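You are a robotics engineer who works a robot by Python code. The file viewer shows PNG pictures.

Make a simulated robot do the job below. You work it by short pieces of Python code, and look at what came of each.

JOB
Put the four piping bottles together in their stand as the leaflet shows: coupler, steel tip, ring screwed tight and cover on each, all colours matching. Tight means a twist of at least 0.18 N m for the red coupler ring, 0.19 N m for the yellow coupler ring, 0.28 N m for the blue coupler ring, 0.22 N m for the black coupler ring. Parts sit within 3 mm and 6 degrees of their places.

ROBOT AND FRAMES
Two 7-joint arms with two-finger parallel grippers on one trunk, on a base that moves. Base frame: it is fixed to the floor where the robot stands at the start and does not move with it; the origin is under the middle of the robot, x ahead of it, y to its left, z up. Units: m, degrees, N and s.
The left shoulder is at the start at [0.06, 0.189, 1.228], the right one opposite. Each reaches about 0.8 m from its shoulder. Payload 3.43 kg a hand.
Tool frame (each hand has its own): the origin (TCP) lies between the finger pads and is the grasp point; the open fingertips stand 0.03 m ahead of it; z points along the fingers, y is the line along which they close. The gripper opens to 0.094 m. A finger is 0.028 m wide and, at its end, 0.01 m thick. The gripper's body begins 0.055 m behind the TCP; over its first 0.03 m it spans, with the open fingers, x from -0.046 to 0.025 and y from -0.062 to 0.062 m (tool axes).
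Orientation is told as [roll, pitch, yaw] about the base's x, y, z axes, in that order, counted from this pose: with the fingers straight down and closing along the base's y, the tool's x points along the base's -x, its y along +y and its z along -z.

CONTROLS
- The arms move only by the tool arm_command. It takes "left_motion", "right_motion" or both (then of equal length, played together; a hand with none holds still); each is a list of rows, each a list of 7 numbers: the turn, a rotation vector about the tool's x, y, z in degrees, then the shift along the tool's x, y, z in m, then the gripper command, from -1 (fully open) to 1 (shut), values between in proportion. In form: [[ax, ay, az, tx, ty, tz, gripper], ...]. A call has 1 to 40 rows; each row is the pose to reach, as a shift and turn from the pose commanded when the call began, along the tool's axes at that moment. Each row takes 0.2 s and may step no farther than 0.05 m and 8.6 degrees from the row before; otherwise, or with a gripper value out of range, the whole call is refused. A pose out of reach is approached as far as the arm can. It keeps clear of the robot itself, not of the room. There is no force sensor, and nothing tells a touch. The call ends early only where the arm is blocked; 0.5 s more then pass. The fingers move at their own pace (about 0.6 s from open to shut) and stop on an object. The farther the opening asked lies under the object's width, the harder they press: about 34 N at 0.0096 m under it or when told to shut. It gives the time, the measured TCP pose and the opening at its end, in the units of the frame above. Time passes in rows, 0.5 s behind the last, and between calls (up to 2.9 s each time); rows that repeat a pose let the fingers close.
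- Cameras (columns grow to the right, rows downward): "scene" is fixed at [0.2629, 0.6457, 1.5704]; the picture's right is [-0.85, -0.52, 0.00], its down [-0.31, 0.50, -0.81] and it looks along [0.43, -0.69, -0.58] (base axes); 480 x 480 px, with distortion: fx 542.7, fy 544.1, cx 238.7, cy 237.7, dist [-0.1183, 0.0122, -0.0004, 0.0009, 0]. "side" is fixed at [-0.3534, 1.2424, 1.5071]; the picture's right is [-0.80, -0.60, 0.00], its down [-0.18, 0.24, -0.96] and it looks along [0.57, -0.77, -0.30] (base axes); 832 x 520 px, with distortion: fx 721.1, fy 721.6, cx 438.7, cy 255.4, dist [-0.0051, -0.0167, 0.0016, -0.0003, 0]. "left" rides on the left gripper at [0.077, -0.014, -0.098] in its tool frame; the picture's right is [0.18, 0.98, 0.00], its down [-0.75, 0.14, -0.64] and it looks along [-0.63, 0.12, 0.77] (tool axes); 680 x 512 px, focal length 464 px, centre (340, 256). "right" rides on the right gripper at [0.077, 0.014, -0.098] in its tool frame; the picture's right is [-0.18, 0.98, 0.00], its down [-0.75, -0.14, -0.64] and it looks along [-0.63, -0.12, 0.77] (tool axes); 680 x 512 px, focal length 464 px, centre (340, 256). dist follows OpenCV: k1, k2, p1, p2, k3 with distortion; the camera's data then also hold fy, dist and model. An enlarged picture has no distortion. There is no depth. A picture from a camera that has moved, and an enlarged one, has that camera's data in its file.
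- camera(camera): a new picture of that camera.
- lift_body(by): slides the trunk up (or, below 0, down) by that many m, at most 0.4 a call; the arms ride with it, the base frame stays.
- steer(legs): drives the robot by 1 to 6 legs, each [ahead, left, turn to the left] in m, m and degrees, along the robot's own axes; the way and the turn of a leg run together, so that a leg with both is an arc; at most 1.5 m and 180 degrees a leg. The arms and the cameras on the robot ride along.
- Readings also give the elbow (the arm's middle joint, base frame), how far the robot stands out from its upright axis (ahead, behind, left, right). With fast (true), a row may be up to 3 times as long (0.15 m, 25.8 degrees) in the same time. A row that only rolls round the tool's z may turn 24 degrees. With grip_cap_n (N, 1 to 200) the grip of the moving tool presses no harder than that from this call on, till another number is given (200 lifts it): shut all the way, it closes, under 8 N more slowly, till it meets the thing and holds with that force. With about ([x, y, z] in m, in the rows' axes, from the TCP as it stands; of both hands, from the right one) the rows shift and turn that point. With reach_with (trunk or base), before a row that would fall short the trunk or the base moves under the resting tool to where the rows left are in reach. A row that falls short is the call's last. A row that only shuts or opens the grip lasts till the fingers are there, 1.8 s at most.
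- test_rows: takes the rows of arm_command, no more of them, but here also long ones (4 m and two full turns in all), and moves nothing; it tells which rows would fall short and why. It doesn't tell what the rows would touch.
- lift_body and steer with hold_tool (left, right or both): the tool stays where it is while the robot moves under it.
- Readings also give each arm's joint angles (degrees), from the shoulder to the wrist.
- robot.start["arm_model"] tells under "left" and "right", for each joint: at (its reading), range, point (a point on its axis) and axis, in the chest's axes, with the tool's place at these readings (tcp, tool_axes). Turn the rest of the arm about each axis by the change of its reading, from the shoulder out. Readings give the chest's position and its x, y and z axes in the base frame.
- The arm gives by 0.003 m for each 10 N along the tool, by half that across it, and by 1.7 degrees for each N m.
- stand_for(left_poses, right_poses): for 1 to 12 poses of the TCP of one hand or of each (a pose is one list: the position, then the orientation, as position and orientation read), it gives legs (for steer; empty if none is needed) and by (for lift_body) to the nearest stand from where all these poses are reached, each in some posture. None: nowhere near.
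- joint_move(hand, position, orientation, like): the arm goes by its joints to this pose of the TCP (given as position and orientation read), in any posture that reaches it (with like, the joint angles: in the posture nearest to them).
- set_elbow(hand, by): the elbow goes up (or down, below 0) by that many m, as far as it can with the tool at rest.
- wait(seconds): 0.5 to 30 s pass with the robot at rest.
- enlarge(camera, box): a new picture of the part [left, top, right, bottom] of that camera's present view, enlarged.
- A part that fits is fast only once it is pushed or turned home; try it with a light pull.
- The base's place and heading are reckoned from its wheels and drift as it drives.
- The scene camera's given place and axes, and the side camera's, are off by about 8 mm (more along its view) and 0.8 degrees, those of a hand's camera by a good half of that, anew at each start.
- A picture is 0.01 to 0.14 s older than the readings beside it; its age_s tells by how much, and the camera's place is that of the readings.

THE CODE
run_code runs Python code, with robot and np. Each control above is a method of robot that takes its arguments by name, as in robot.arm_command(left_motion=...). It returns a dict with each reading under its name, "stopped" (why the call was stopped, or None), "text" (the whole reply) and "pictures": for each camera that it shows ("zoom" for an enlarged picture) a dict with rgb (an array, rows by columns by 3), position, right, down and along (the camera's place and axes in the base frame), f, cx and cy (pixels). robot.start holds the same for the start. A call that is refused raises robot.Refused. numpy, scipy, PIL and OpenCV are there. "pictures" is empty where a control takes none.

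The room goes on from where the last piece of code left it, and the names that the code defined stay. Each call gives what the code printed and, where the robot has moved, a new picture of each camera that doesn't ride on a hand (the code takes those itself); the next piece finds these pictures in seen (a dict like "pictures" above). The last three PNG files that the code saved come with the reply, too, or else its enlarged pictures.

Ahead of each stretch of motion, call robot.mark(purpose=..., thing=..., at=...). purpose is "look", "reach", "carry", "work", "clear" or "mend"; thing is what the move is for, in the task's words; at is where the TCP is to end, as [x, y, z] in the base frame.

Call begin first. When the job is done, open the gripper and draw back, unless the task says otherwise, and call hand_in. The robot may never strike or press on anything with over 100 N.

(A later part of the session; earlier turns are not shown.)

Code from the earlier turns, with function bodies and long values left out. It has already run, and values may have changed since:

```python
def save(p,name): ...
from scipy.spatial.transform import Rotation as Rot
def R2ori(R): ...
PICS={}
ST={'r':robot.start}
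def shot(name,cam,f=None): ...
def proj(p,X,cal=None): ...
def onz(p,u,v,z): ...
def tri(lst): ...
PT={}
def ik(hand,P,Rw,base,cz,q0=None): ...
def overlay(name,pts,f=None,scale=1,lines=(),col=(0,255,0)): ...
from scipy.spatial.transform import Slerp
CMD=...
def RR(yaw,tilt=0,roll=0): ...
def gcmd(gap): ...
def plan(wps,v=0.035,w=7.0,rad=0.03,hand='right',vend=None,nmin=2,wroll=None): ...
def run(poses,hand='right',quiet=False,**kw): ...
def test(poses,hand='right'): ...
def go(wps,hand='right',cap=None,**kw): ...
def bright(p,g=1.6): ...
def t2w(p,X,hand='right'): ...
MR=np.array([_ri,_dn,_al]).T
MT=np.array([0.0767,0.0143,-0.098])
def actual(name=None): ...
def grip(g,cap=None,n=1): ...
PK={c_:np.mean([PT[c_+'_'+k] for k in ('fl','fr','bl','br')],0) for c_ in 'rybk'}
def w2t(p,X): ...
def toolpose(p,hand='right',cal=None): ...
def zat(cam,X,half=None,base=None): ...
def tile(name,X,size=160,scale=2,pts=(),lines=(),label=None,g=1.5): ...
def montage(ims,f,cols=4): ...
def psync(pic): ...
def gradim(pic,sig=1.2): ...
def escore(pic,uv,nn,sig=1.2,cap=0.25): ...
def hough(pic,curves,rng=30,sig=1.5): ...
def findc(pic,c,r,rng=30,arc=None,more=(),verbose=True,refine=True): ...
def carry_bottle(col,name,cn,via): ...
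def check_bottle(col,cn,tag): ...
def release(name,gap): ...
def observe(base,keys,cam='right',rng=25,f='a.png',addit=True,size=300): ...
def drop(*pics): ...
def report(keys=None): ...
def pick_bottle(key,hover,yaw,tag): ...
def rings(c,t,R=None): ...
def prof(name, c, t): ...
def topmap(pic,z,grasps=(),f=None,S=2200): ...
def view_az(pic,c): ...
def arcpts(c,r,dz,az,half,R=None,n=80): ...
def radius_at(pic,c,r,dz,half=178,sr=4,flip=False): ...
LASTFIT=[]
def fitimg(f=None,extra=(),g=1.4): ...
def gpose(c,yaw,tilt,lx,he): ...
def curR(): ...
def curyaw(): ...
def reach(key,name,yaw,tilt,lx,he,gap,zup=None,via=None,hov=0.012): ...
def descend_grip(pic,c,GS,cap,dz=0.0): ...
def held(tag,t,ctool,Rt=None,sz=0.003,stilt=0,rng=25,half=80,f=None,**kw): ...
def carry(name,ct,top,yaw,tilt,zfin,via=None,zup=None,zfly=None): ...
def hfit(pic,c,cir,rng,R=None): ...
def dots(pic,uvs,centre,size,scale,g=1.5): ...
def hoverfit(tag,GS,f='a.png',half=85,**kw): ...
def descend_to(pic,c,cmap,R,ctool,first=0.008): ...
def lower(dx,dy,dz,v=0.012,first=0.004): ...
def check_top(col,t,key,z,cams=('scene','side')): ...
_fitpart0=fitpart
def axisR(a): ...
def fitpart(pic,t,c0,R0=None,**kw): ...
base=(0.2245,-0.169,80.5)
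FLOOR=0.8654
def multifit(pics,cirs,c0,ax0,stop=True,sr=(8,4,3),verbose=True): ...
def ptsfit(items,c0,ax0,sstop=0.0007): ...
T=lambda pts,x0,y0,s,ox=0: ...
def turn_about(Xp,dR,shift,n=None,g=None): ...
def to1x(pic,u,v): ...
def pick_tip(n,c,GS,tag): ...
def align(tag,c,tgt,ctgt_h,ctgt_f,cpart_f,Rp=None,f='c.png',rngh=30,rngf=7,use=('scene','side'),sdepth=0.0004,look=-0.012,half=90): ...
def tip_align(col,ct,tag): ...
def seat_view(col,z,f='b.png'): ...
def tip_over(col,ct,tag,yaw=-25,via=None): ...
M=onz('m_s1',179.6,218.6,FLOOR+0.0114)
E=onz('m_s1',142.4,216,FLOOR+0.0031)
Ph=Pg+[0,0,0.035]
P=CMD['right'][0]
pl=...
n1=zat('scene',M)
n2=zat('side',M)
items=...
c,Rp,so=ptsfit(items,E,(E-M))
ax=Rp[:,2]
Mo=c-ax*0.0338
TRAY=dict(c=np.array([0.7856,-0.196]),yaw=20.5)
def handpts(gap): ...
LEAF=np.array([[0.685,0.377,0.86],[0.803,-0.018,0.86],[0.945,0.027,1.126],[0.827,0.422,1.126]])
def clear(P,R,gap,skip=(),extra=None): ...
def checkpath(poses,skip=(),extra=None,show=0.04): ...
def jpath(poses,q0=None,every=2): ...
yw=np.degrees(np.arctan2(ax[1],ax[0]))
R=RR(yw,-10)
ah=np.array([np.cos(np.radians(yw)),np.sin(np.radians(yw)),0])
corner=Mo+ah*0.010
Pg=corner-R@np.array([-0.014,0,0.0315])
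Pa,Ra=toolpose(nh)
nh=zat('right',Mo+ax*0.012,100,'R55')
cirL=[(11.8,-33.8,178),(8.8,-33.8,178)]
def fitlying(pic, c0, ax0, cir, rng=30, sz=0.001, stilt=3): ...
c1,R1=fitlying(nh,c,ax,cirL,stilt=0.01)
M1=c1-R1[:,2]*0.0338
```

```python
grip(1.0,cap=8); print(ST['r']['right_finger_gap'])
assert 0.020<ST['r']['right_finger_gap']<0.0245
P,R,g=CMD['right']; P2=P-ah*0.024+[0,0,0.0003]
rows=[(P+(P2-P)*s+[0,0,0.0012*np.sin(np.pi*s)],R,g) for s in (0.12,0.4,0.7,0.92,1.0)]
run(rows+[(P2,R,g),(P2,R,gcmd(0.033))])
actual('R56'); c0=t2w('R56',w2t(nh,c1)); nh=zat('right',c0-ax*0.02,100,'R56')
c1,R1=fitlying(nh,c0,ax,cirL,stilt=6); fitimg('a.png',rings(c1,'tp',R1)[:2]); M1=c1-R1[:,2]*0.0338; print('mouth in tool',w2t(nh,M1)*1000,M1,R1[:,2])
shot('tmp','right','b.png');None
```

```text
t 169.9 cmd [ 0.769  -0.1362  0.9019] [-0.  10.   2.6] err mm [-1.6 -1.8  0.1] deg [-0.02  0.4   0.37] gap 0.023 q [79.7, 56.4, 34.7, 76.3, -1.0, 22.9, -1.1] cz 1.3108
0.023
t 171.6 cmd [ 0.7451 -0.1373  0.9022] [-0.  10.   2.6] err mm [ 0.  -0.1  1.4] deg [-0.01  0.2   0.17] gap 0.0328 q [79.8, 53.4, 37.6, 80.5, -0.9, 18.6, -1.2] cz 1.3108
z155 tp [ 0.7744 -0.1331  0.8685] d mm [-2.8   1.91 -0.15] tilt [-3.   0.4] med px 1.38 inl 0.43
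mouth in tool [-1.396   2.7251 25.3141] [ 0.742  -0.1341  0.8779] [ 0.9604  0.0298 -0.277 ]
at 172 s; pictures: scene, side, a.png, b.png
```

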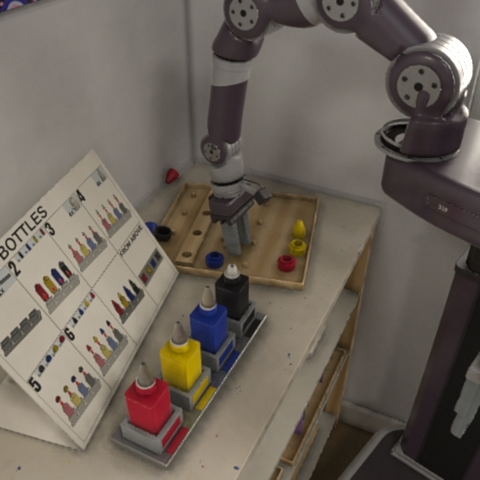

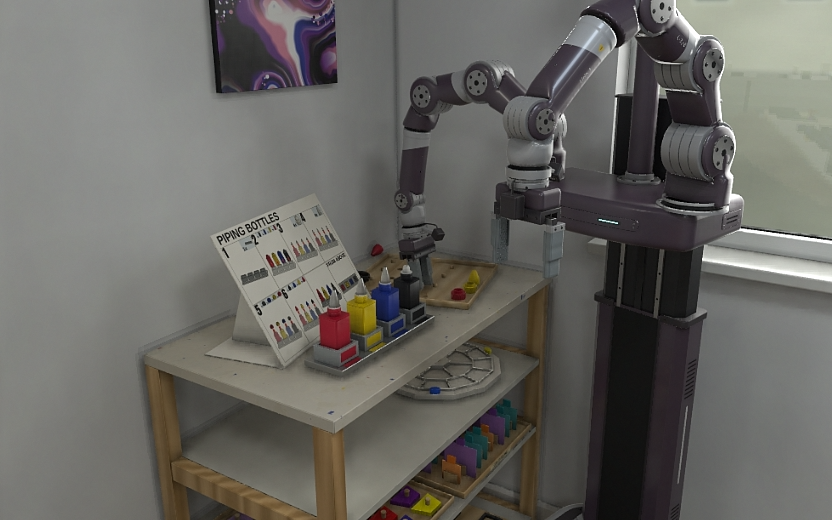

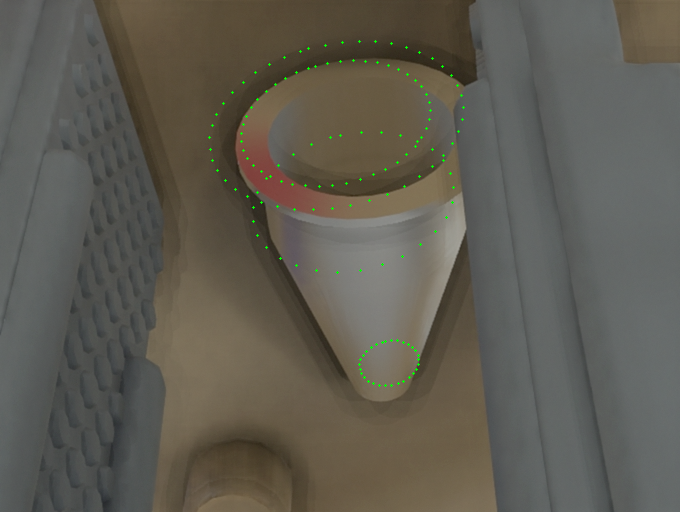

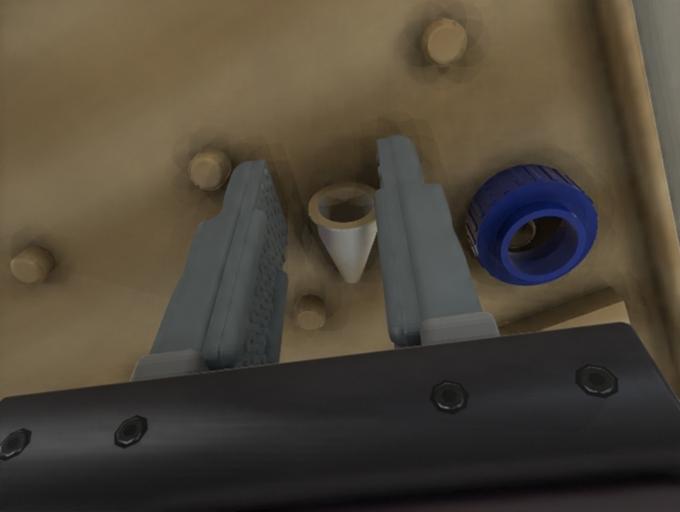

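```python
items=[(nh,11.8,-33.8,[(237,145),(250,108),(290,75),(360,59),(420,67),(455,86),(250,181),(290,209),(350,219),(410,211),(455,190)]),(nh,8.8,-33.8,[(268,148),(285,113),(355,89),(420,99),(450,130),(290,181),(355,196),(420,183)]),(nh,3.21,0,[(381,402),(360,393),(403,392)])]
c1,R1,_=ptsfit(items,c1,ax,1e-6); c1,R1=fitlying(nh,c1,R1[:,2],[(11.8,-33.8,178),(8.8,-33.8,178)],rng=0,stilt=3,sz=0.002)
ax1=R1[:,2]; M1=c1-ax1*0.0338; fitimg('a.png',rings(c1,'tp',R1)[:2]); print('mouth in tool',w2t(nh,M1)*1000,M1,'yaw',np.degrees(np.arctan2(ax1[1],ax1[0])),'slope',np.degrees(np.arcsin(ax1[2])))
print('pegs rel',[((onz('R56',u,v,M1[2]-0.0035)-M1)*1000).round(1) for u,v in [(311,315),(205,172)]])
```

```text
c [ 0.7782 -0.1347  0.8656] axis [ 0.9655 -0.0692 -0.2512] stop [-0.  0. -0.] rms 2.27
z155 tp [ 0.777  -0.1343  0.8671] d mm [-1.22  0.37  1.49] tilt [0.6 0.5] med px 0.23 inl 0.96
mouth in tool [-4.248  4.679 26.788] [ 0.7444 -0.1321  0.8759] yaw -3.95199214766051 slope -15.117548100138329
pegs rel [array([ 44.5, -19.2,  -3.5]), array([-15.2, -43.1,  -3.5])]
at 172 s; pictures: a.png
```

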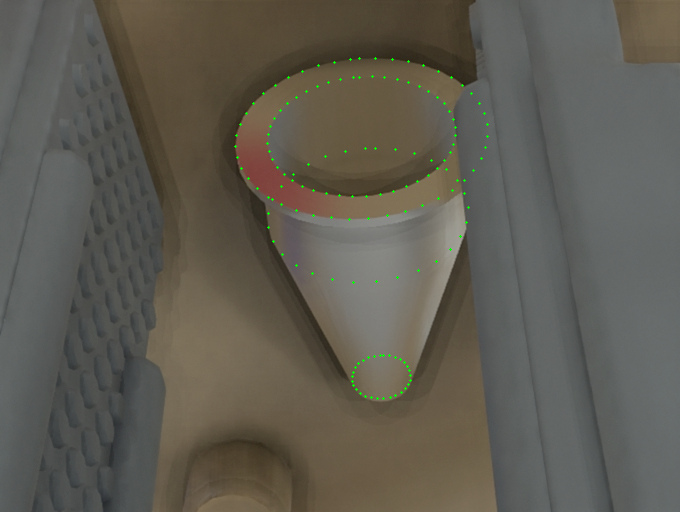

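```python
yw=np.degrees(np.arctan2(ax1[1],ax1[0])); R=RR(yw,-10); ah=np.array([np.cos(np.radians(yw)),np.sin(np.radians(yw)),0]); fl=M1[2]-0.01205
Pg=M1-R@np.array([0.0174,0,0.027]); dz=fl+0.0016-(Pg+R@[-0.014,0,0.0315])[2]; Pg=Pg-R[:,2]*dz/-R[2,2]; print('mouth in tool planned',R.T@(M1-Pg)*1000)
Pa,Ra=toolpose(nh); d=Pg-Pa; print(d*1000); P,R0,g=CMD['right']
lat=R[:,1]*(d@R[:,1]); Rm=Slerp([0,1],Rot.from_matrix(np.array([R0,R])))
robot.mark(purpose='mend',thing='steel tip',at=[float(v) for v in P+d])
rows=[(P+lat*0.7+(d-lat)*0.03,Rm(0.6).as_matrix(),g),(P+lat+(d-lat)*0.25*[1,1,0],R,g),(P+lat+(d-lat)*[0.65,0.65,0.4],R,g),(P+lat+(d-lat)*0.92,R,g),(P+d,R,gcmd(0.030))]
run(rows)
actual('R57'); c0=t2w('R57',R.T@(c1-Pg)); nh=zat('right',c0-ax1*0.02,100,'R57')
c2,R2=fitlying(nh,c0,ax1,cirL,stilt=6,rng=45); fitimg('a.png',rings(c2,'tp',R2)[:2]); M2=c2-R2[:,2]*0.0338; print('mouth in tool',w2t(nh,M2)*1000,'axis in tool',toolpose(nh)[1].T@R2[:,2])
n1=zat('scene',M2); montage([tile(n1,M2+ah*0.01,200,3)],'b.png')
```

```text
mouth in tool planned [17.4     0.     26.4255]
[20.9131  3.1594 -4.1134]
t 173.5 cmd [ 0.766  -0.1342  0.898 ] [ 0. 10. -4.] err mm [-1.2 -0.3 -0.3] deg [0.11 0.19 0.13] gap 0.0297 q [80.0, 56.6, 35.1, 76.3, 2.1, 22.0, 2.4] cz 1.3108
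z156 tp [ 0.7768 -0.1339  0.8667] d mm [0.88 0.43 0.65] tilt [ 1.3 -0.3] med px 0.24 inl 0.96
mouth in tool [16.6979  0.309  25.8354] axis in tool [-0.9965  0.0052  0.0833]
at 174 s; pictures: scene, side, a.png, b.png
```

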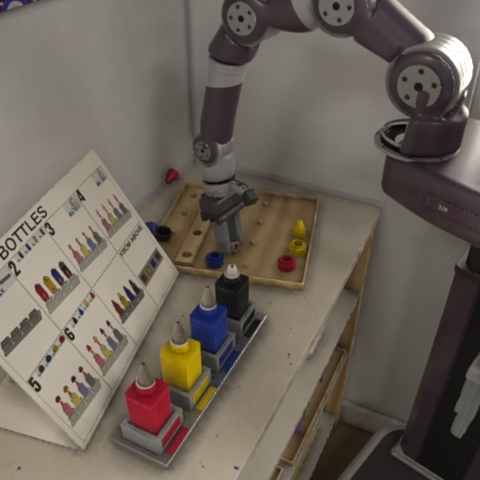

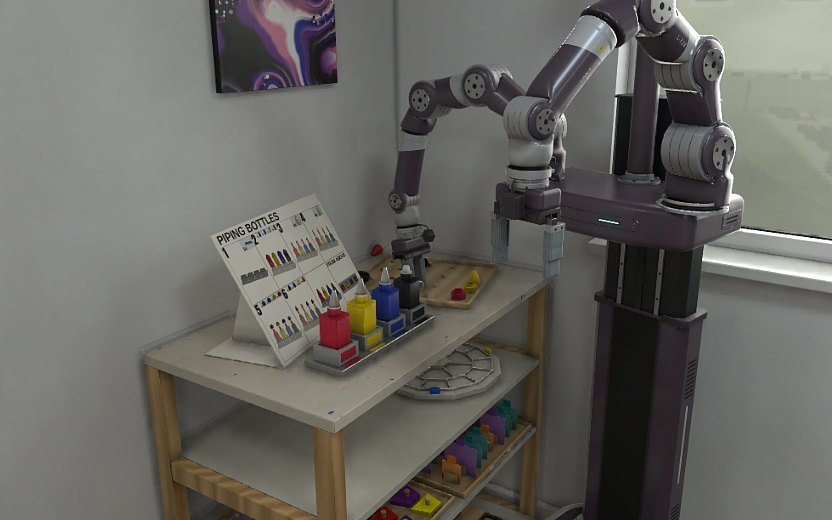

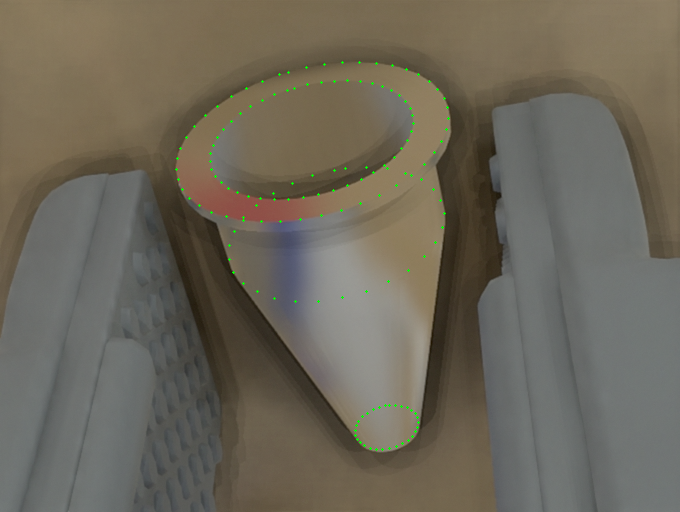

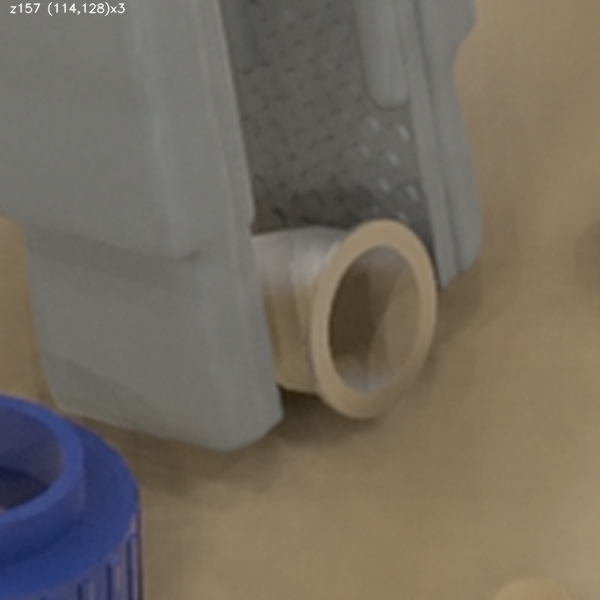

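```python
P,R,g=CMD['right']; run([(P+ah*0.0005,R,gcmd(0.026)),(P+ah*0.0006,R,1.0)],grip_cap_n=20)
actual('R58'); c0=t2w('R58',w2t(nh,c2)); nh=zat('right',c0-ax1*0.02,100,'R58')
c2,R2=fitlying(nh,c0,R2[:,2],cirL,stilt=6,rng=25); fitimg('a.png',rings(c2,'tp',R2)[:2]); M2=c2-R2[:,2]*0.0338
mt=w2t(nh,M2); at=toolpose(nh)[1].T@R2[:,2]; print('mouth in tool',mt*1000,'axis in tool',at)
phi=np.degrees(np.arctan2(-at[0],-at[2])); print('phi',phi)
def upright_R(yaw,at):
    phi=np.degrees(np.arctan2(-at[0],-at[2])); R=RR(yaw,phi); return axisR(R@at).T@R
ck=PT['c_k']; Rf=upright_R(6,at); mouth=np.r_[ck[:2],1.0017+0.007]; Pf=mouth-Rf@mt
P=CMD['right'][0]
def atM(Mw,yaw,tl): R=RR(yaw,tl); return (np.array(Mw)-R@mt,R,None)
wps=[atM(M2+[0,0,0.05],-4,-10),atM([0.80,-0.13,1.02],0,25),atM([0.775,-0.04,1.07],4,58),atM([0.66,0.045,1.055],6,90),(Pf+[0,0,0.022],Rf,None),(Pf,Rf,None)]
pl=plan(wps,v=0.03,w=6,rad=0.04); checkpath(pl,show=0.05); jpath(pl); test(pl)
```

```text
t 174.7 cmd [ 0.7666 -0.1342  0.898 ] [ 0. 10. -4.] err mm [-0.4 -1.3 -0.1] deg [0.2  0.09 0.12] gap 0.0186 q [80.1, 56.7, 35.1, 76.2, 2.2, 22.1, 2.1] cz 1.3108
z158 tp [ 0.777  -0.1346  0.867 ] d mm [-1.08 -0.08  0.29] tilt [ 2.2 -0.3] med px 0.23 inl 0.99
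mouth in tool [17.8079 -0.1704 25.834 ] axis in tool [-0.9966  0.0148  0.0805]
phi 94.62049778877294
clear mm {'table': (12, 0), 'b': (39, 22), 'k': (3, 22), 'trayparts': (50, 0)} rows 23
0 [80. 56. 35. 77.  2. 22.  3.] step 1 
2 [80. 47. 35. 84.  2. 23.  3.] step 5 
4 [79. 36. 39. 92. -0. 10.  4.] step 6 
6 [ 78.  30.  38. 102.   8.  -5.  -5.] step 14 
8 [ 77.  22.  42. 108.   5. -19.  -2.] step 8 
10 [ 70.  17.  48. 114.   9. -37.  -0.] step 9 
12 [ 61.  14.  54. 117.  16. -55.   2.] step 9 
14 [ 47.  15.  63. 115.  27. -73.   7.] step 9 
16 [ 25.  23.  72. 107.  47. -87.  16.] step 12 
18 [  2.  34.  75.  94.  72. -92.  22.] step 12 
20 [-13.  49.  73.  79.  89. -94.  21.] step 8 
22 [-15.  56.  72.  72.  91. -94.  21.] step 2 
every row is in reach
at 175 s; pictures: scene, side, a.png
```

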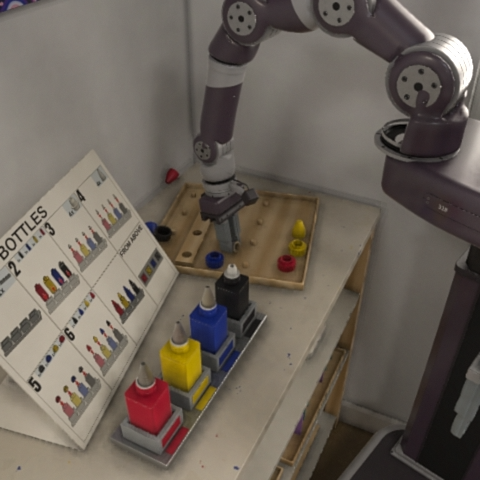

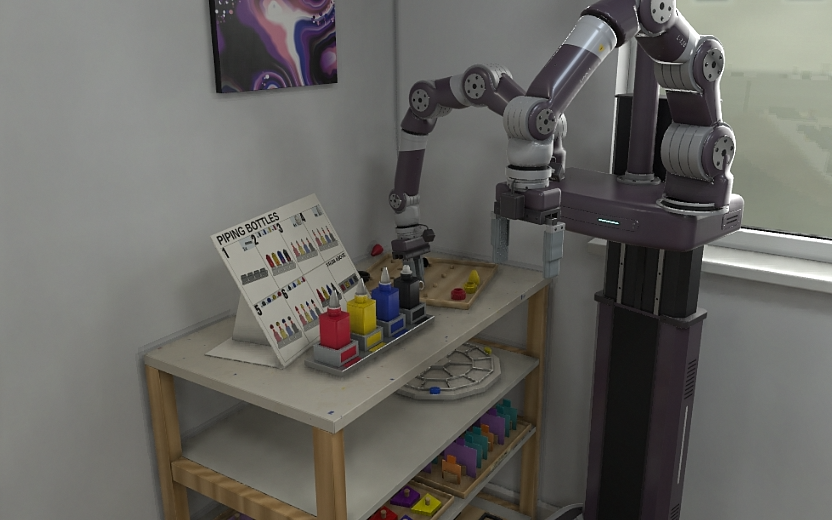

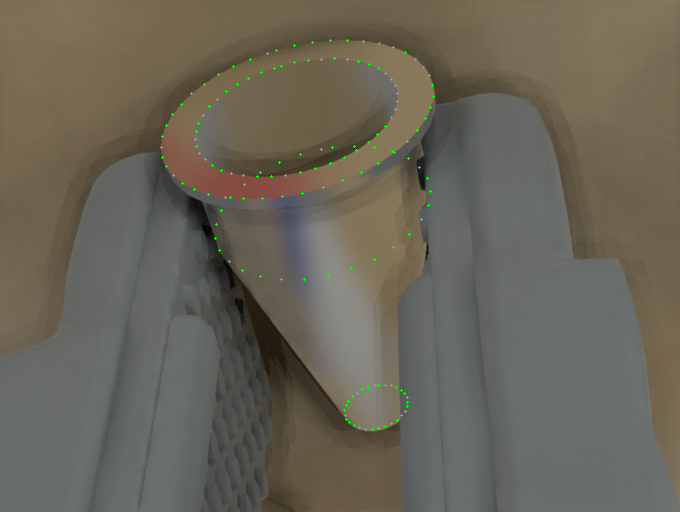

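```python
print(clear(Pf-[0,0,0.022],Rf,0.034))
robot.mark(purpose='carry',thing='steel tip',at=[float(v) for v in Pf-[0,0,0.021]])
run(pl)
actual('R59'); shot('tmp','right','a.png')
Mw=t2w('R59',mt); aw=toolpose('R59')[1]@at; nh=zat('right',Mw-[0,0,.008],110,'R59')
c3,R3=fitlying(nh,Mw+aw*0.0338,aw,[(11.8,-33.8,110),(8.8,-33.8,110)],stilt=0.01,rng=10,sz=0.0005); fitimg('b.png',rings(ck,'cp')[:5])
n1=zat('scene',Mw); n2=zat('side',Mw)
montage([tile(n1,Mw,240,2),tile(n2,Mw,160,3),tile(n1,Mw,240,2,lines=rings(c3,'tp',R3)+rings(ck,'cp')[:4]),tile(n2,Mw,160,3,lines=rings(c3,'tp',R3)+rings(ck,'cp')[:4])],'c.png'); print((c3-R3[:,2]*0.0338-ck)*1000,R3[:,2])
```

```text
{'table': np.float64(0.018476275970325085), 'backwall': np.float64(0.38800080982074225), 'sidewall': np.float64(0.49137827064998835), 'r': np.float64(0.18758547125536745), 'y': np.float64(0.1070276334492423), 'b': np.float64(0.029147621363498966), 'k': np.float64(0.0), 'leaflet': np.float64(0.1783646516516452), 'trayparts': np.float64(0.12351026773804095)}
t 180.8 cmd [0.6065 0.0534 1.0244] [ 169.6  -85.3 -163.7] err mm [ 0.7 -0.6 -0.7] deg [-0.1   0.07 -0.17] gap 0.0186 q [-14.8, 63.7, 58.1, 84.0, 91.5, -94.3, 26.7] cz 1.3094
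z159 tp [0.6344 0.0568 1.0435] d mm [ 0.44  0.05 -0.02] tilt [0. 0.] med px 0.25 inl 0.98
[0.8635 0.4053 7.8151] [-0.0002  0.0019  1.    ]
at 181 s; pictures: scene, side, a.png, b.png, c.png
```

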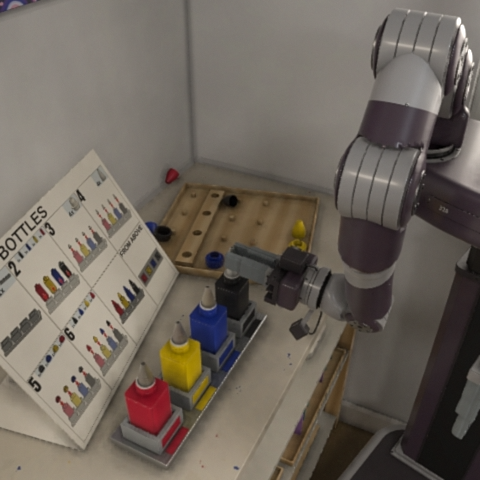

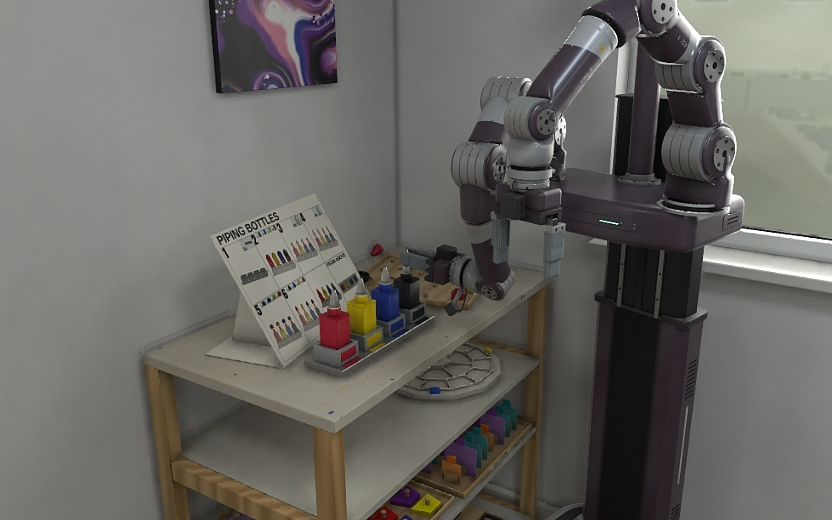

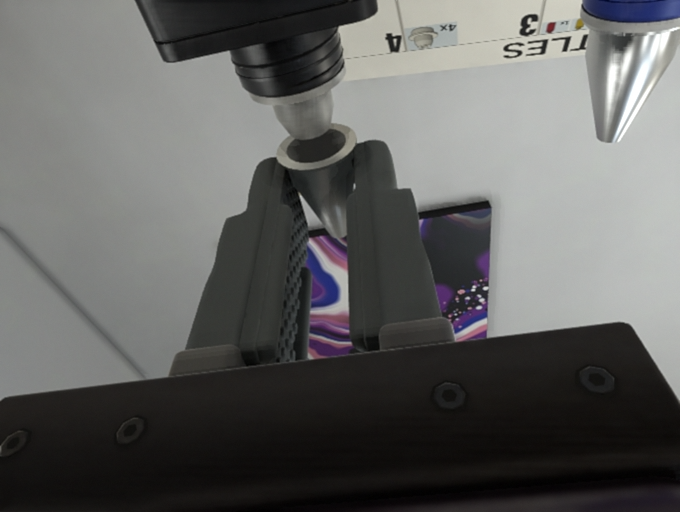

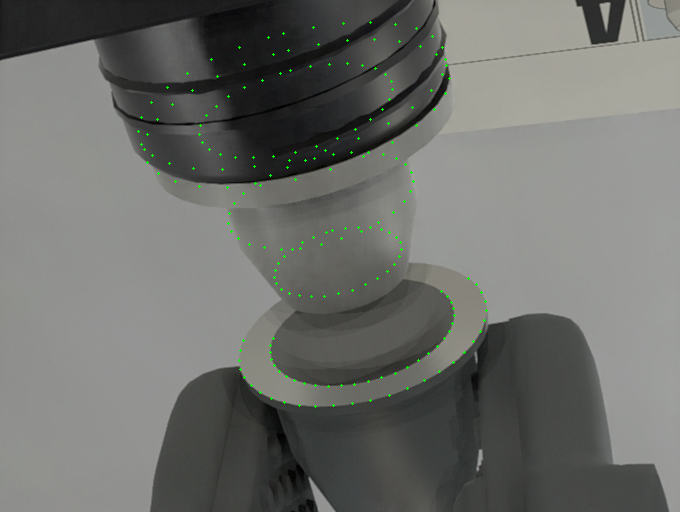

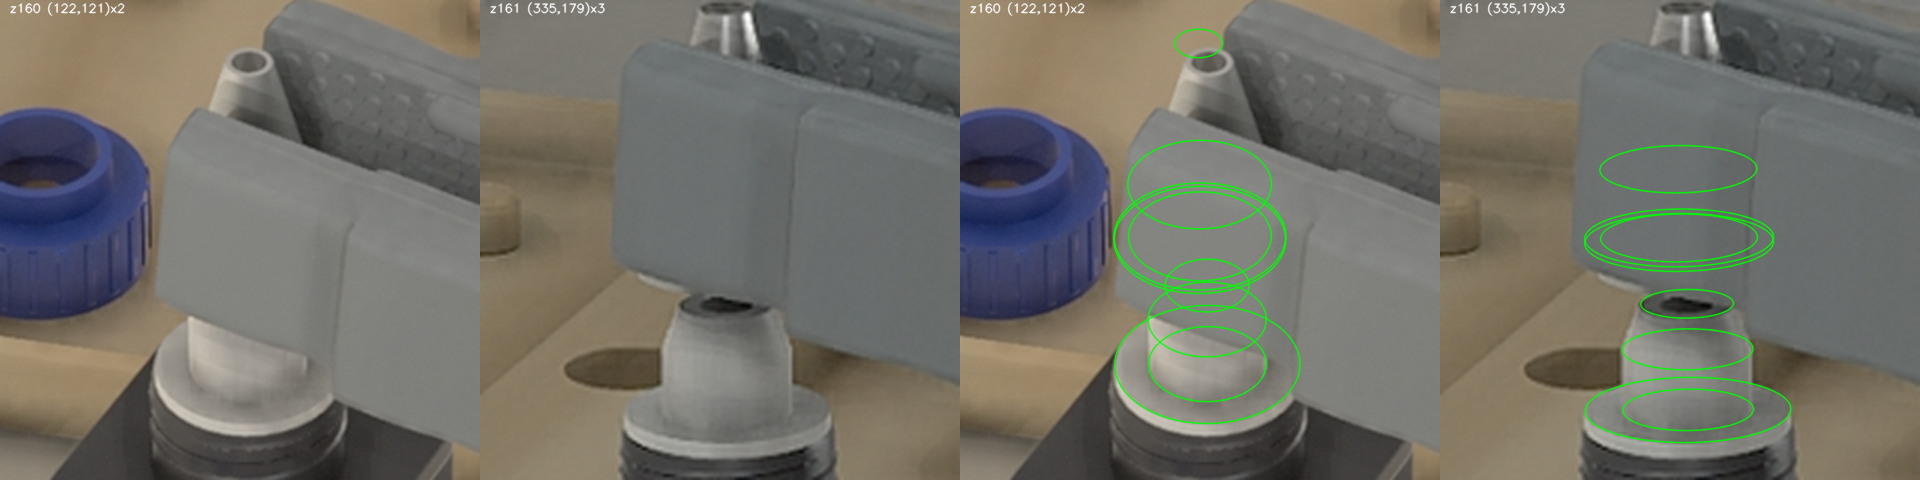

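```python
Xp,Xt=align('R59',c3,ck,[(13,-14,85),(13,-15.6,85),(6,0,70)],[(13,-14,60,-30),(13,-15.6,60,-30)],[(3.21,0,178),(2.25,0,178)],R3,rngf=7,rngh=35,look=-0.006,sdepth=0.0005)
dd=Xp-R3[:,2]*0.0338-Xt; print(dd*1000)
```

```text
hand only: part-target mm [ 3.72  0.15 41.62]
joint:     part-target mm [-0.56  0.37 39.3 ] target [0.6337 0.0561 1.0017] stop [-1.03 -0.36 -2.26 -0.35] res [ 0.  -0.4  0.4  1.  -0.7 -0.4  0.1 -2.4 -0.   0.9]
[-0.5592  0.3087  5.5027]
at 181 s; pictures: c.png
```

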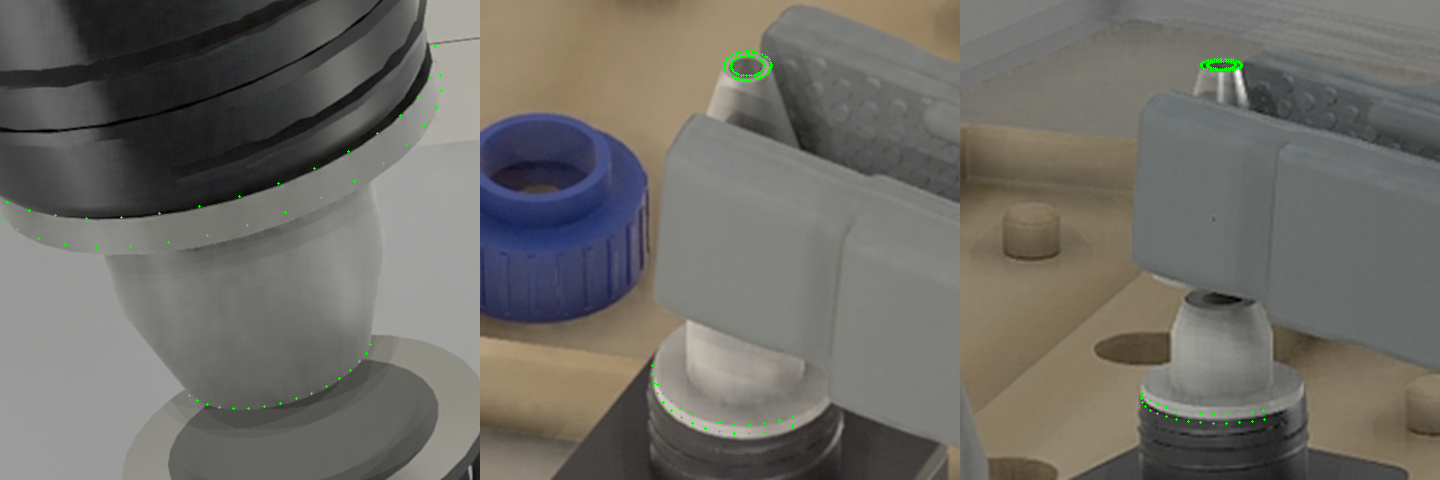

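```python
P=CMD['right'][0]
robot.mark(purpose='carry',thing='steel tip for the black bottle',at=[float(P[0]+0.0005),float(P[1]-0.0003),float(P[2]-0.0197)])
lower(0.0005,-0.0003,0.0197,v=0.006,first=0.002)
seat_view('k',1.0213)
```

```text
t 182.4 cmd [0.607  0.0531 1.0047] [ 169.6  -85.3 -163.7] err mm [-0.9 -1.4  0.5] deg [-0.12  0.07 -0.17] gap 0.0186 q [-15.0, 68.1, 57.3, 80.0, 91.6, -94.3, 26.4] cz 1.3094
at 182 s; pictures: scene, side, b.png
```

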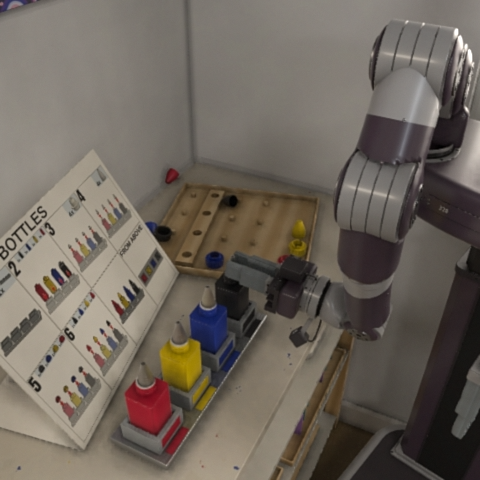

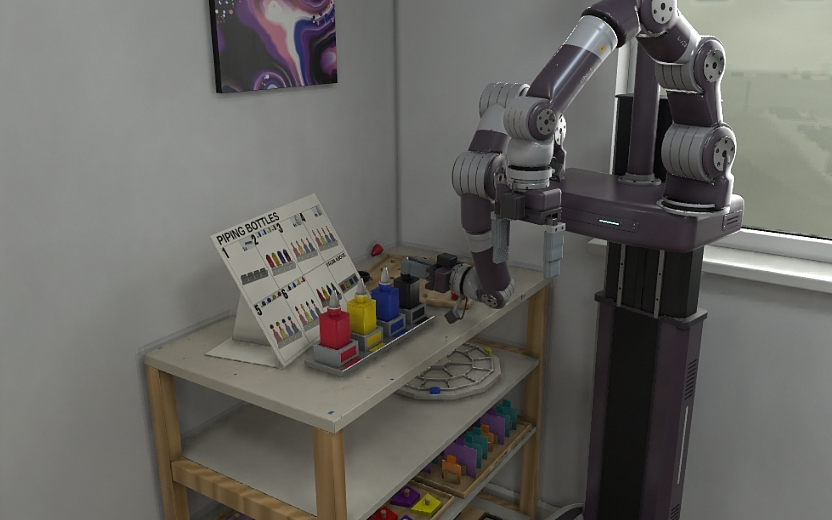

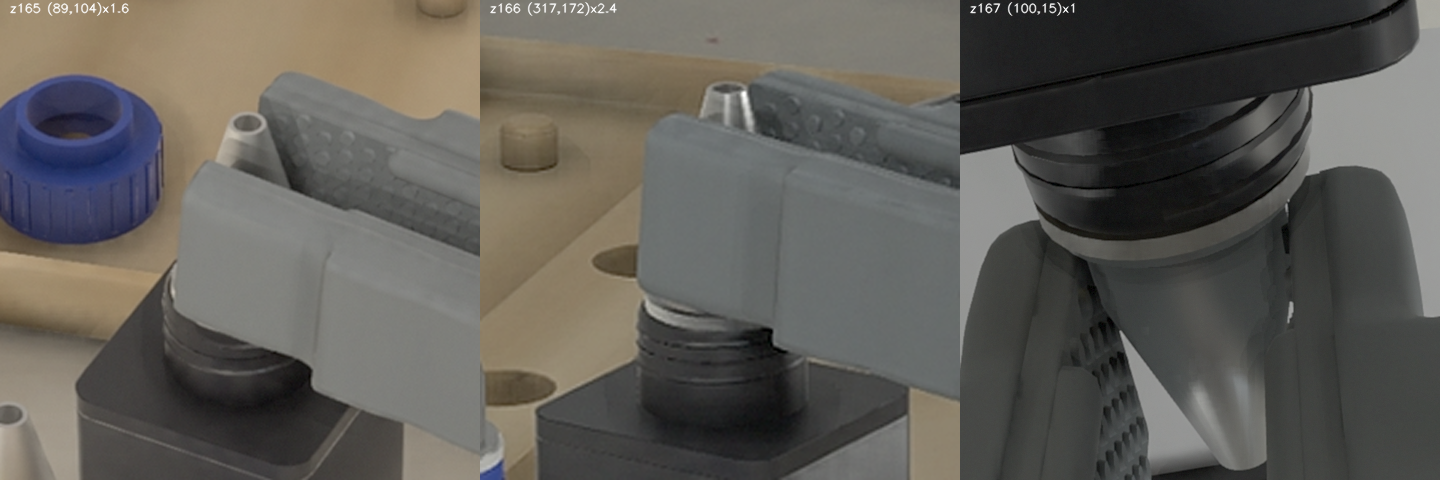

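```python
a=T([(247,123)],89,104,1.6)[0]; b=T([(727,88)],317,172,2.4,480)[0]
print(tri([('z165',*a),('z166',*b)]))
c=onz('z165',*a,1.0213); print(c, onz('z166',*b,1.0213))
c1=fitpart('z165','tp',c,rng=3,sz=0.0001,sr0=3,cir=[(3.21,0,178),(2.25,0,178)])
im1=tile('z165',c1,120,4,lines=LASTFIT[1])
c2=fitpart('z166','tp',onz('z166',*b,1.0213),rng=3,sz=0.0001,sr0=3,cir=[(3.21,0,178),(2.25,0,178)])
im2=tile('z166',c2,120,4,lines=LASTFIT[1])
print(tri([('z165',*proj('z165',c1)),('z166',*proj('z166',c2))]))
# same for the blue one for comparison
n1=zat('scene',PT['t_b']-[0,0,.01]); n2=zat('side',PT['t_b']-[0,0,.01])
d1=fitpart(n1,'tp',PT['t_b'],rng=8,sz=0.0001,sr0=3,cir=[(3.21,0,178),(2.25,0,178)]); im3=tile(n1,d1,120,4,lines=LASTFIT[1])
d2=fitpart(n2,'tp',PT['t_b'],rng=8,sz=0.0001,sr0=3,cir=[(3.21,0,178),(2.25,0,178)]); im4=tile(n2,d2,120,4,lines=LASTFIT[1])
print(tri([(n1,*proj(n1,d1)),(n2,*proj(n2,d2))]))
montage([im1,im2,im3,im4],'a.png')
```

```text
[0.6329 0.0551 1.0217]
[0.6332 0.0546 1.0213] [0.6338 0.0541 1.0213]
z165 tp [0.6332 0.0546 1.0213] d mm [-0.06 -0.02 -0.  ] tilt [0. 0.] med px 0.31 inl 0.66
z166 tp [0.6337 0.054  1.0213] d mm [-0.18 -0.05 -0.  ] tilt [0. 0.] med px 0.55 inl 0.8
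[0.6329 0.055  1.0217]
z168 tp [0.6243 0.1384 1.0213] d mm [ 0.03  0.12 -0.  ] tilt [0. 0.] med px 0.39 inl 0.54
z169 tp [0.6243 0.1383 1.0213] d mm [ 0.02  0.08 -0.  ] tilt [0. 0.] med px 0.48 inl 0.93
[0.6243 0.1384 1.0213]
at 182 s; pictures: a.png
```

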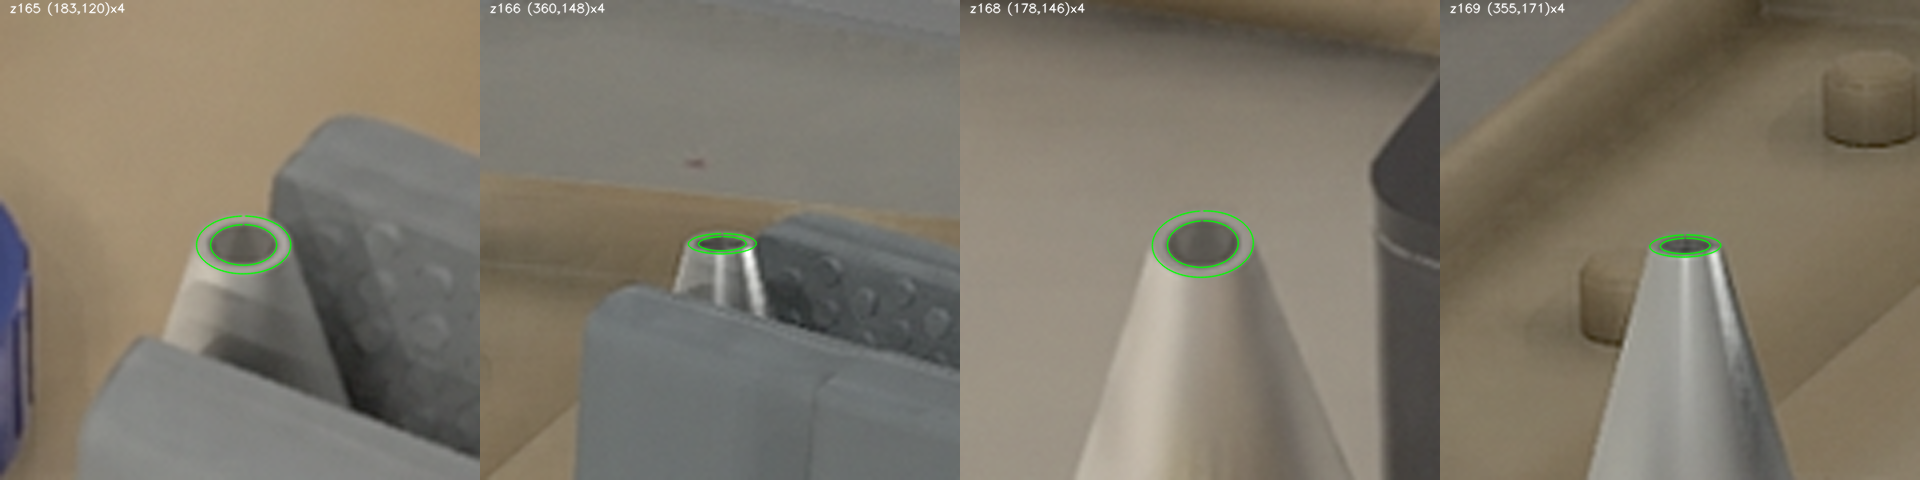

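```python
PT['t_k']=np.array([0.6330,0.0551,1.0213])
# fresh look at the red and yellow rings
ims=[]
for k in ('rg_r','rg_y','rg_b'):
    n=zat('scene',PT[k],30); ims.append(tile(n,PT[k]-[0,0,.008],400,1.2,lines=rings(PT[k],'rg')))
    n=zat('side',PT[k],52); ims.append(tile(n,PT[k]-[0,0,.008],300,1.6,lines=rings(PT[k],'rg')))
montage(ims,'a.png',cols=3)
GS=dict(key='rg_r',yaw=110,tilt=0,lx=0.0,he=FLOOR+0.0055)
Pg,Rg=gpose(PT['rg_r'],110,0,0,GS['he']); Ph=Pg+[0,0,PT['rg_r'][2]+0.012-GS['he']]
P,R,g=CMD['right']; g1=gcmd(0.034)
CM0=[x if np.isscalar(x) else x.copy() for x in CMD['right']]
CMD['right'][2]=g1
def mp(m,yaw,tilt): 
    R=RR(yaw,tilt); return np.array(m)-R@np.array([0,0,0.026]),R
wps=[(P+[-0.004,0,0.05],None,None),(*mp([0.655,-0.02,1.07],12,72),None),(*mp([0.66,-0.10,1.03],35,35),None),(Ph+[0,0,0.045],RR(100,0),gcmd(0.047)),(Ph,Rg,None)]
pl=plan(wps,v=0.04,w=7.5,rad=0.04)
checkpath(pl); jpath(pl); test(pl)
CMD['right']=CM0
```

```text
clear mm {'table': (30, 0), 'b': (35, 0), 'k': (0, 0)} rows 24
0 [-15.  66.  57.  82.  92. -94.  26.] step 2 
2 [-15.  52.  61.  96.  88. -91.  30.] step 9 
4 [ -3.  41.  67. 114.  68. -90.  39.] step 12 
6 [  33.   36.   67.  126.   28. -106.   22.] step 23 
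7 [  58.   33.   65.  130.    2. -105.   -0.] step 26 
8 [ 77.  31.  60. 134. -15. -93. -16.] step 19 
10 [ 93.  28.  46. 139. -29. -65. -25.] step 14 
12 [ 95.  28.  40. 137. -33. -49. -32.] step 6 
14 [ 94.  29.  39. 134. -33. -39. -42.] step 5 
16 [ 91.  30.  39. 130. -31. -30. -53.] step 6 
18 [ 87.  30.  41. 125. -24. -22. -67.] step 8 
20 [ 83.  30.  45. 119.  -8. -15. -91.] step 14 
22 [  81.   39.   47.  111.    0.  -17. -109.] step 5 
23 [  81.   40.   48.  110.    0.  -18. -111.] step 2 
right hand would fall short: row 4, 5, 6, 7, 8, 9, 10, 11, 12, 13, 14, 15, 16, 17, 18, 19, 20, 21, 22, 23, 24 (row 4: the arm would meet the robot's body; short by 0.003 m and 1.0 degrees; another posture of the arm reaches the last pose; with reach_with the robot looks for a place from which the rows are in reach)
at 182 s; pictures: scene, side, a.png
```

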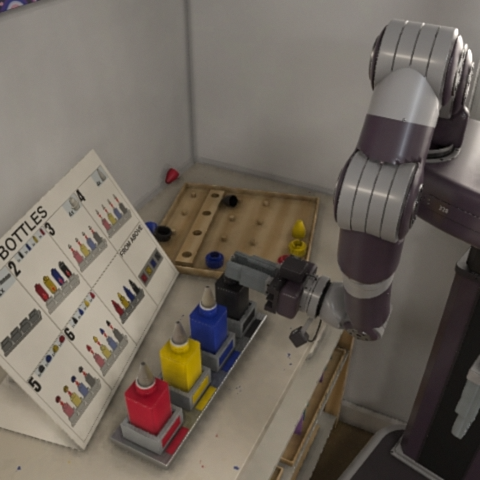

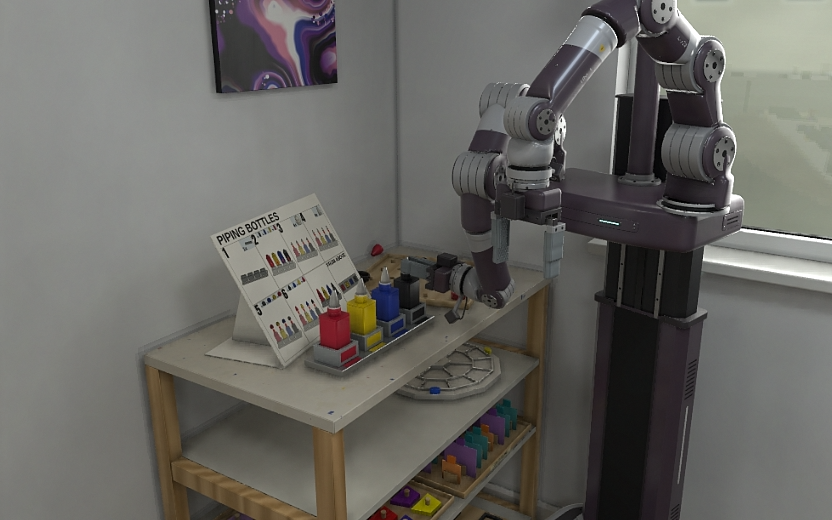

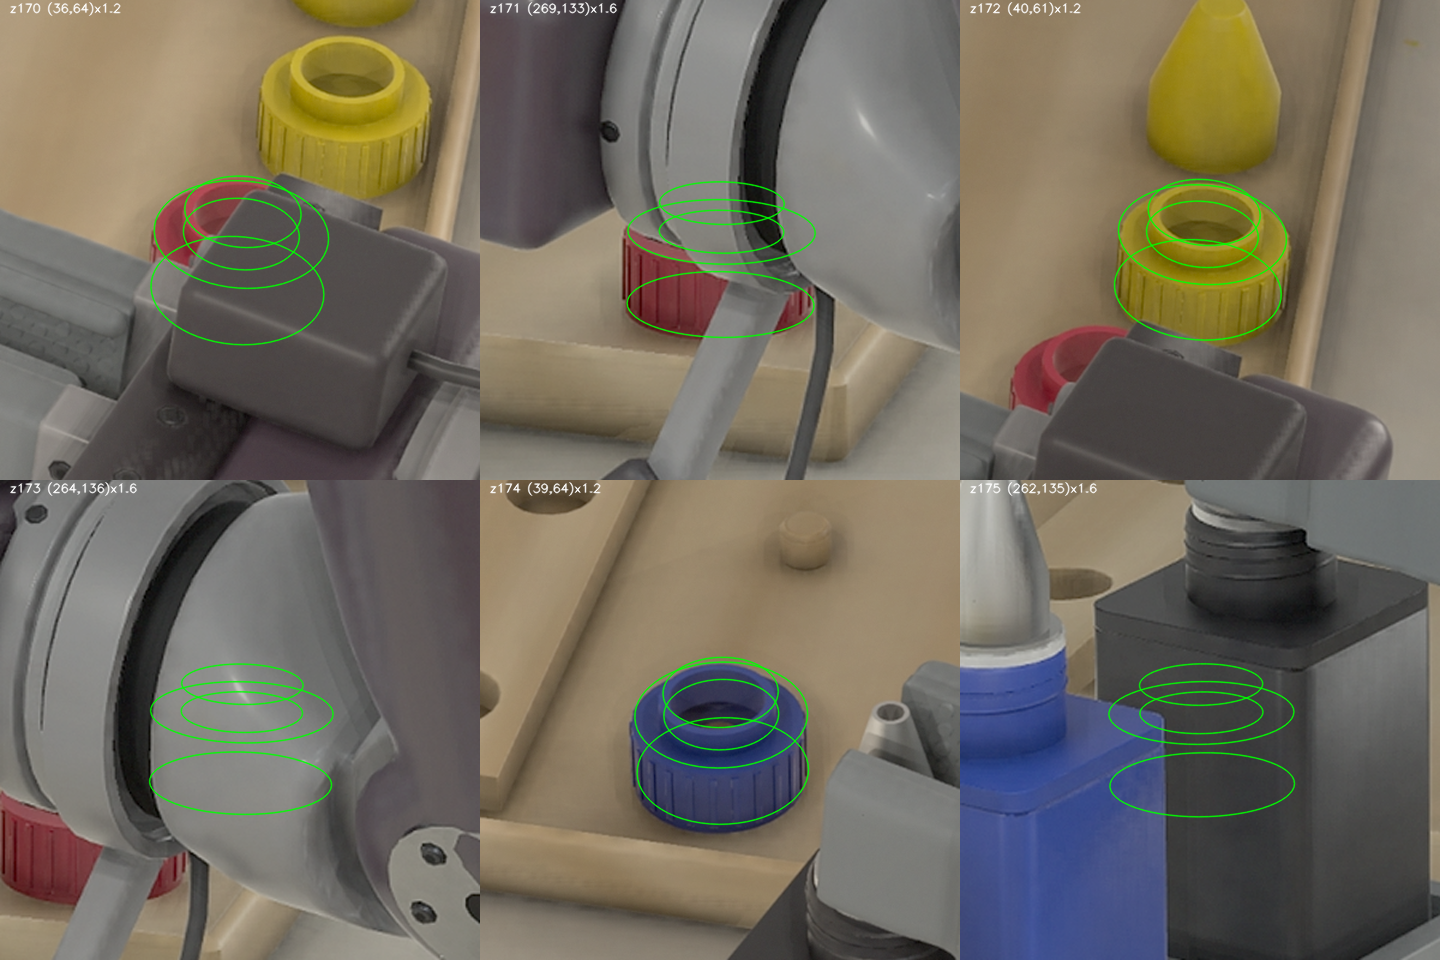

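```python
def RT(d,tilt,yaw):
    """fingers lean by tilt toward the heading d; yaw is the hand's turn about its own axis"""
    return RR(d,tilt)@Rot.from_euler('z',-(yaw-d),degrees=True).as_matrix()
print(R2ori(RT(10,0,110)))
def mq(m,R): return np.array(m)-R@np.array([0,0,0.026]),R
GS=dict(key='rg_b',yaw=110,tilt=0,lx=0.0,he=FLOOR+0.0055)
Pg,Rg=gpose(PT['rg_b'],110,0,0,GS['he']); Ph=Pg+[0,0,PT['rg_b'][2]+0.012-GS['he']]
CMD['right'][2]=g1
P=CMD['right'][0]
wps=[(P+[0.004,0,0.052],None,None),(*mq([0.67,0.04,1.066],RR(6,88)),None),(*mq([0.765,-0.035,1.06],RR(4,57)),None),(*mq([0.78,-0.085,1.0],RT(8,22,20)),None),(Ph+[0,0,0.04],RT(10,0,75),gcmd(0.047)),(Ph,Rg,None)]
pl=plan(wps,v=0.04,w=7.8,rad=0.04)
checkpath(pl); jpath(pl); test(pl)
for i,(p_,r_,g_) in enumerate(pl): print(i,p_.round(3),R2ori(r_).round(0))
CMD['right']=[x if np.isscalar(x) else x.copy() for x in CM0]
```

```text
[  0.   0. 110.]
clear mm {'table': (30, 0), 'b': (34, 0), 'k': (0, 0)} rows 26
0 [-15.  66.  57.  82.  91. -94.  26.] step 2 
2 [ -6.  52.  60.  96.  82. -94.  28.] step 9 
4 [ 17.  40.  59. 111.  55. -92.  25.] step 14 
6 [ 43.  31.  51. 122.  29. -81.  13.] step 12 
8 [ 58.  28.  43. 124.  13. -61.   1.] step 10 
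10 [ 67.  29.  35. 122.   5. -39.  -7.] step 11 
12 [ 71.  34.  30. 116.  -0. -20. -14.] step 8 
14 [ 72.  37.  28. 113. -10. -13. -20.] step 5 
16 [ 72.  43.  22. 112. -23.  -6. -20.] step 8 
18 [ 71.  62.  -8. 123. -58.  -2.   2.] step 25 
19 [ 70.  63.  -8. 121.   7.   3. -69.] step 71 
20 [ 70.  65.  -8. 120.  -1.   4. -68.] step 8 
22 [ 70.  68.  -8. 118.  -1.   3. -83.] step 7 
24 [ 70.  70.  -8. 116.  -2.   2. -95.] step 5 
25 [ 70.  71.  -8. 116.  -3.   1. -97.] step 2 
right hand would fall short: row 21, 22, 23 (row 21: joint 5 at its end (1 is at the shoulder); short by 0.007 m and 7.0 degrees; another posture of the arm reaches the last pose; with reach_with the robot looks for a place from which the rows are in reach)
0 [0.608 0.053 1.014] [ 170.  -85. -164.]
1 [0.61  0.053 1.043] [ 170.  -85. -164.]
2 [0.633 0.043 1.063] [ 133.  -90. -127.]
3 [0.66  0.025 1.068] [  1. -83.   5.]
4 [0.684 0.008 1.07 ] [  1. -76.   5.]
5 [ 0.708 -0.01   1.072] [  0. -68.   4.]
6 [ 0.731 -0.028  1.072] [  0. -60.   4.]
7 [ 0.745 -0.041  1.068] [ -2. -53.   7.]
8 [ 0.751 -0.052  1.059] [ -3. -46.  11.]
9 [ 0.757 -0.061  1.049] [ -4. -39.  14.]
10 [ 0.762 -0.071  1.039] [ -5. -32.  17.]
11 [ 0.767 -0.08   1.03 ] [ -5. -25.  20.]
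12 [ 0.769 -0.085  1.021] [ -5. -20.  24.]
13 [ 0.769 -0.085  1.014] [ -6. -17.  31.]
14 [ 0.768 -0.083  1.007] [ -6. -14.  38.]
15 [ 0.767 -0.082  1.   ] [ -5. -11.  45.]
16 [ 0.766 -0.081  0.993] [-5. -9. 52.]
17 [ 0.765 -0.08   0.985] [-4. -6. 59.]
18 [ 0.764 -0.079  0.978] [-2. -3. 66.]
19 [ 0.763 -0.078  0.971] [-1. -1. 73.]
20 [ 0.762 -0.077  0.963] [ 0.  0. 80.]
21 [ 0.762 -0.077  0.955] [ 0.  0. 87.]
22 [ 0.762 -0.077  0.946] [ 0.  0. 95.]
23 [ 0.762 -0.077  0.937] [  0.   0. 102.]
24 [ 0.762 -0.077  0.931] [  0.   0. 108.]
25 [ 0.762 -0.077  0.929] [  0.   0. 110.]
at 182 s; pictures: scene, side
```

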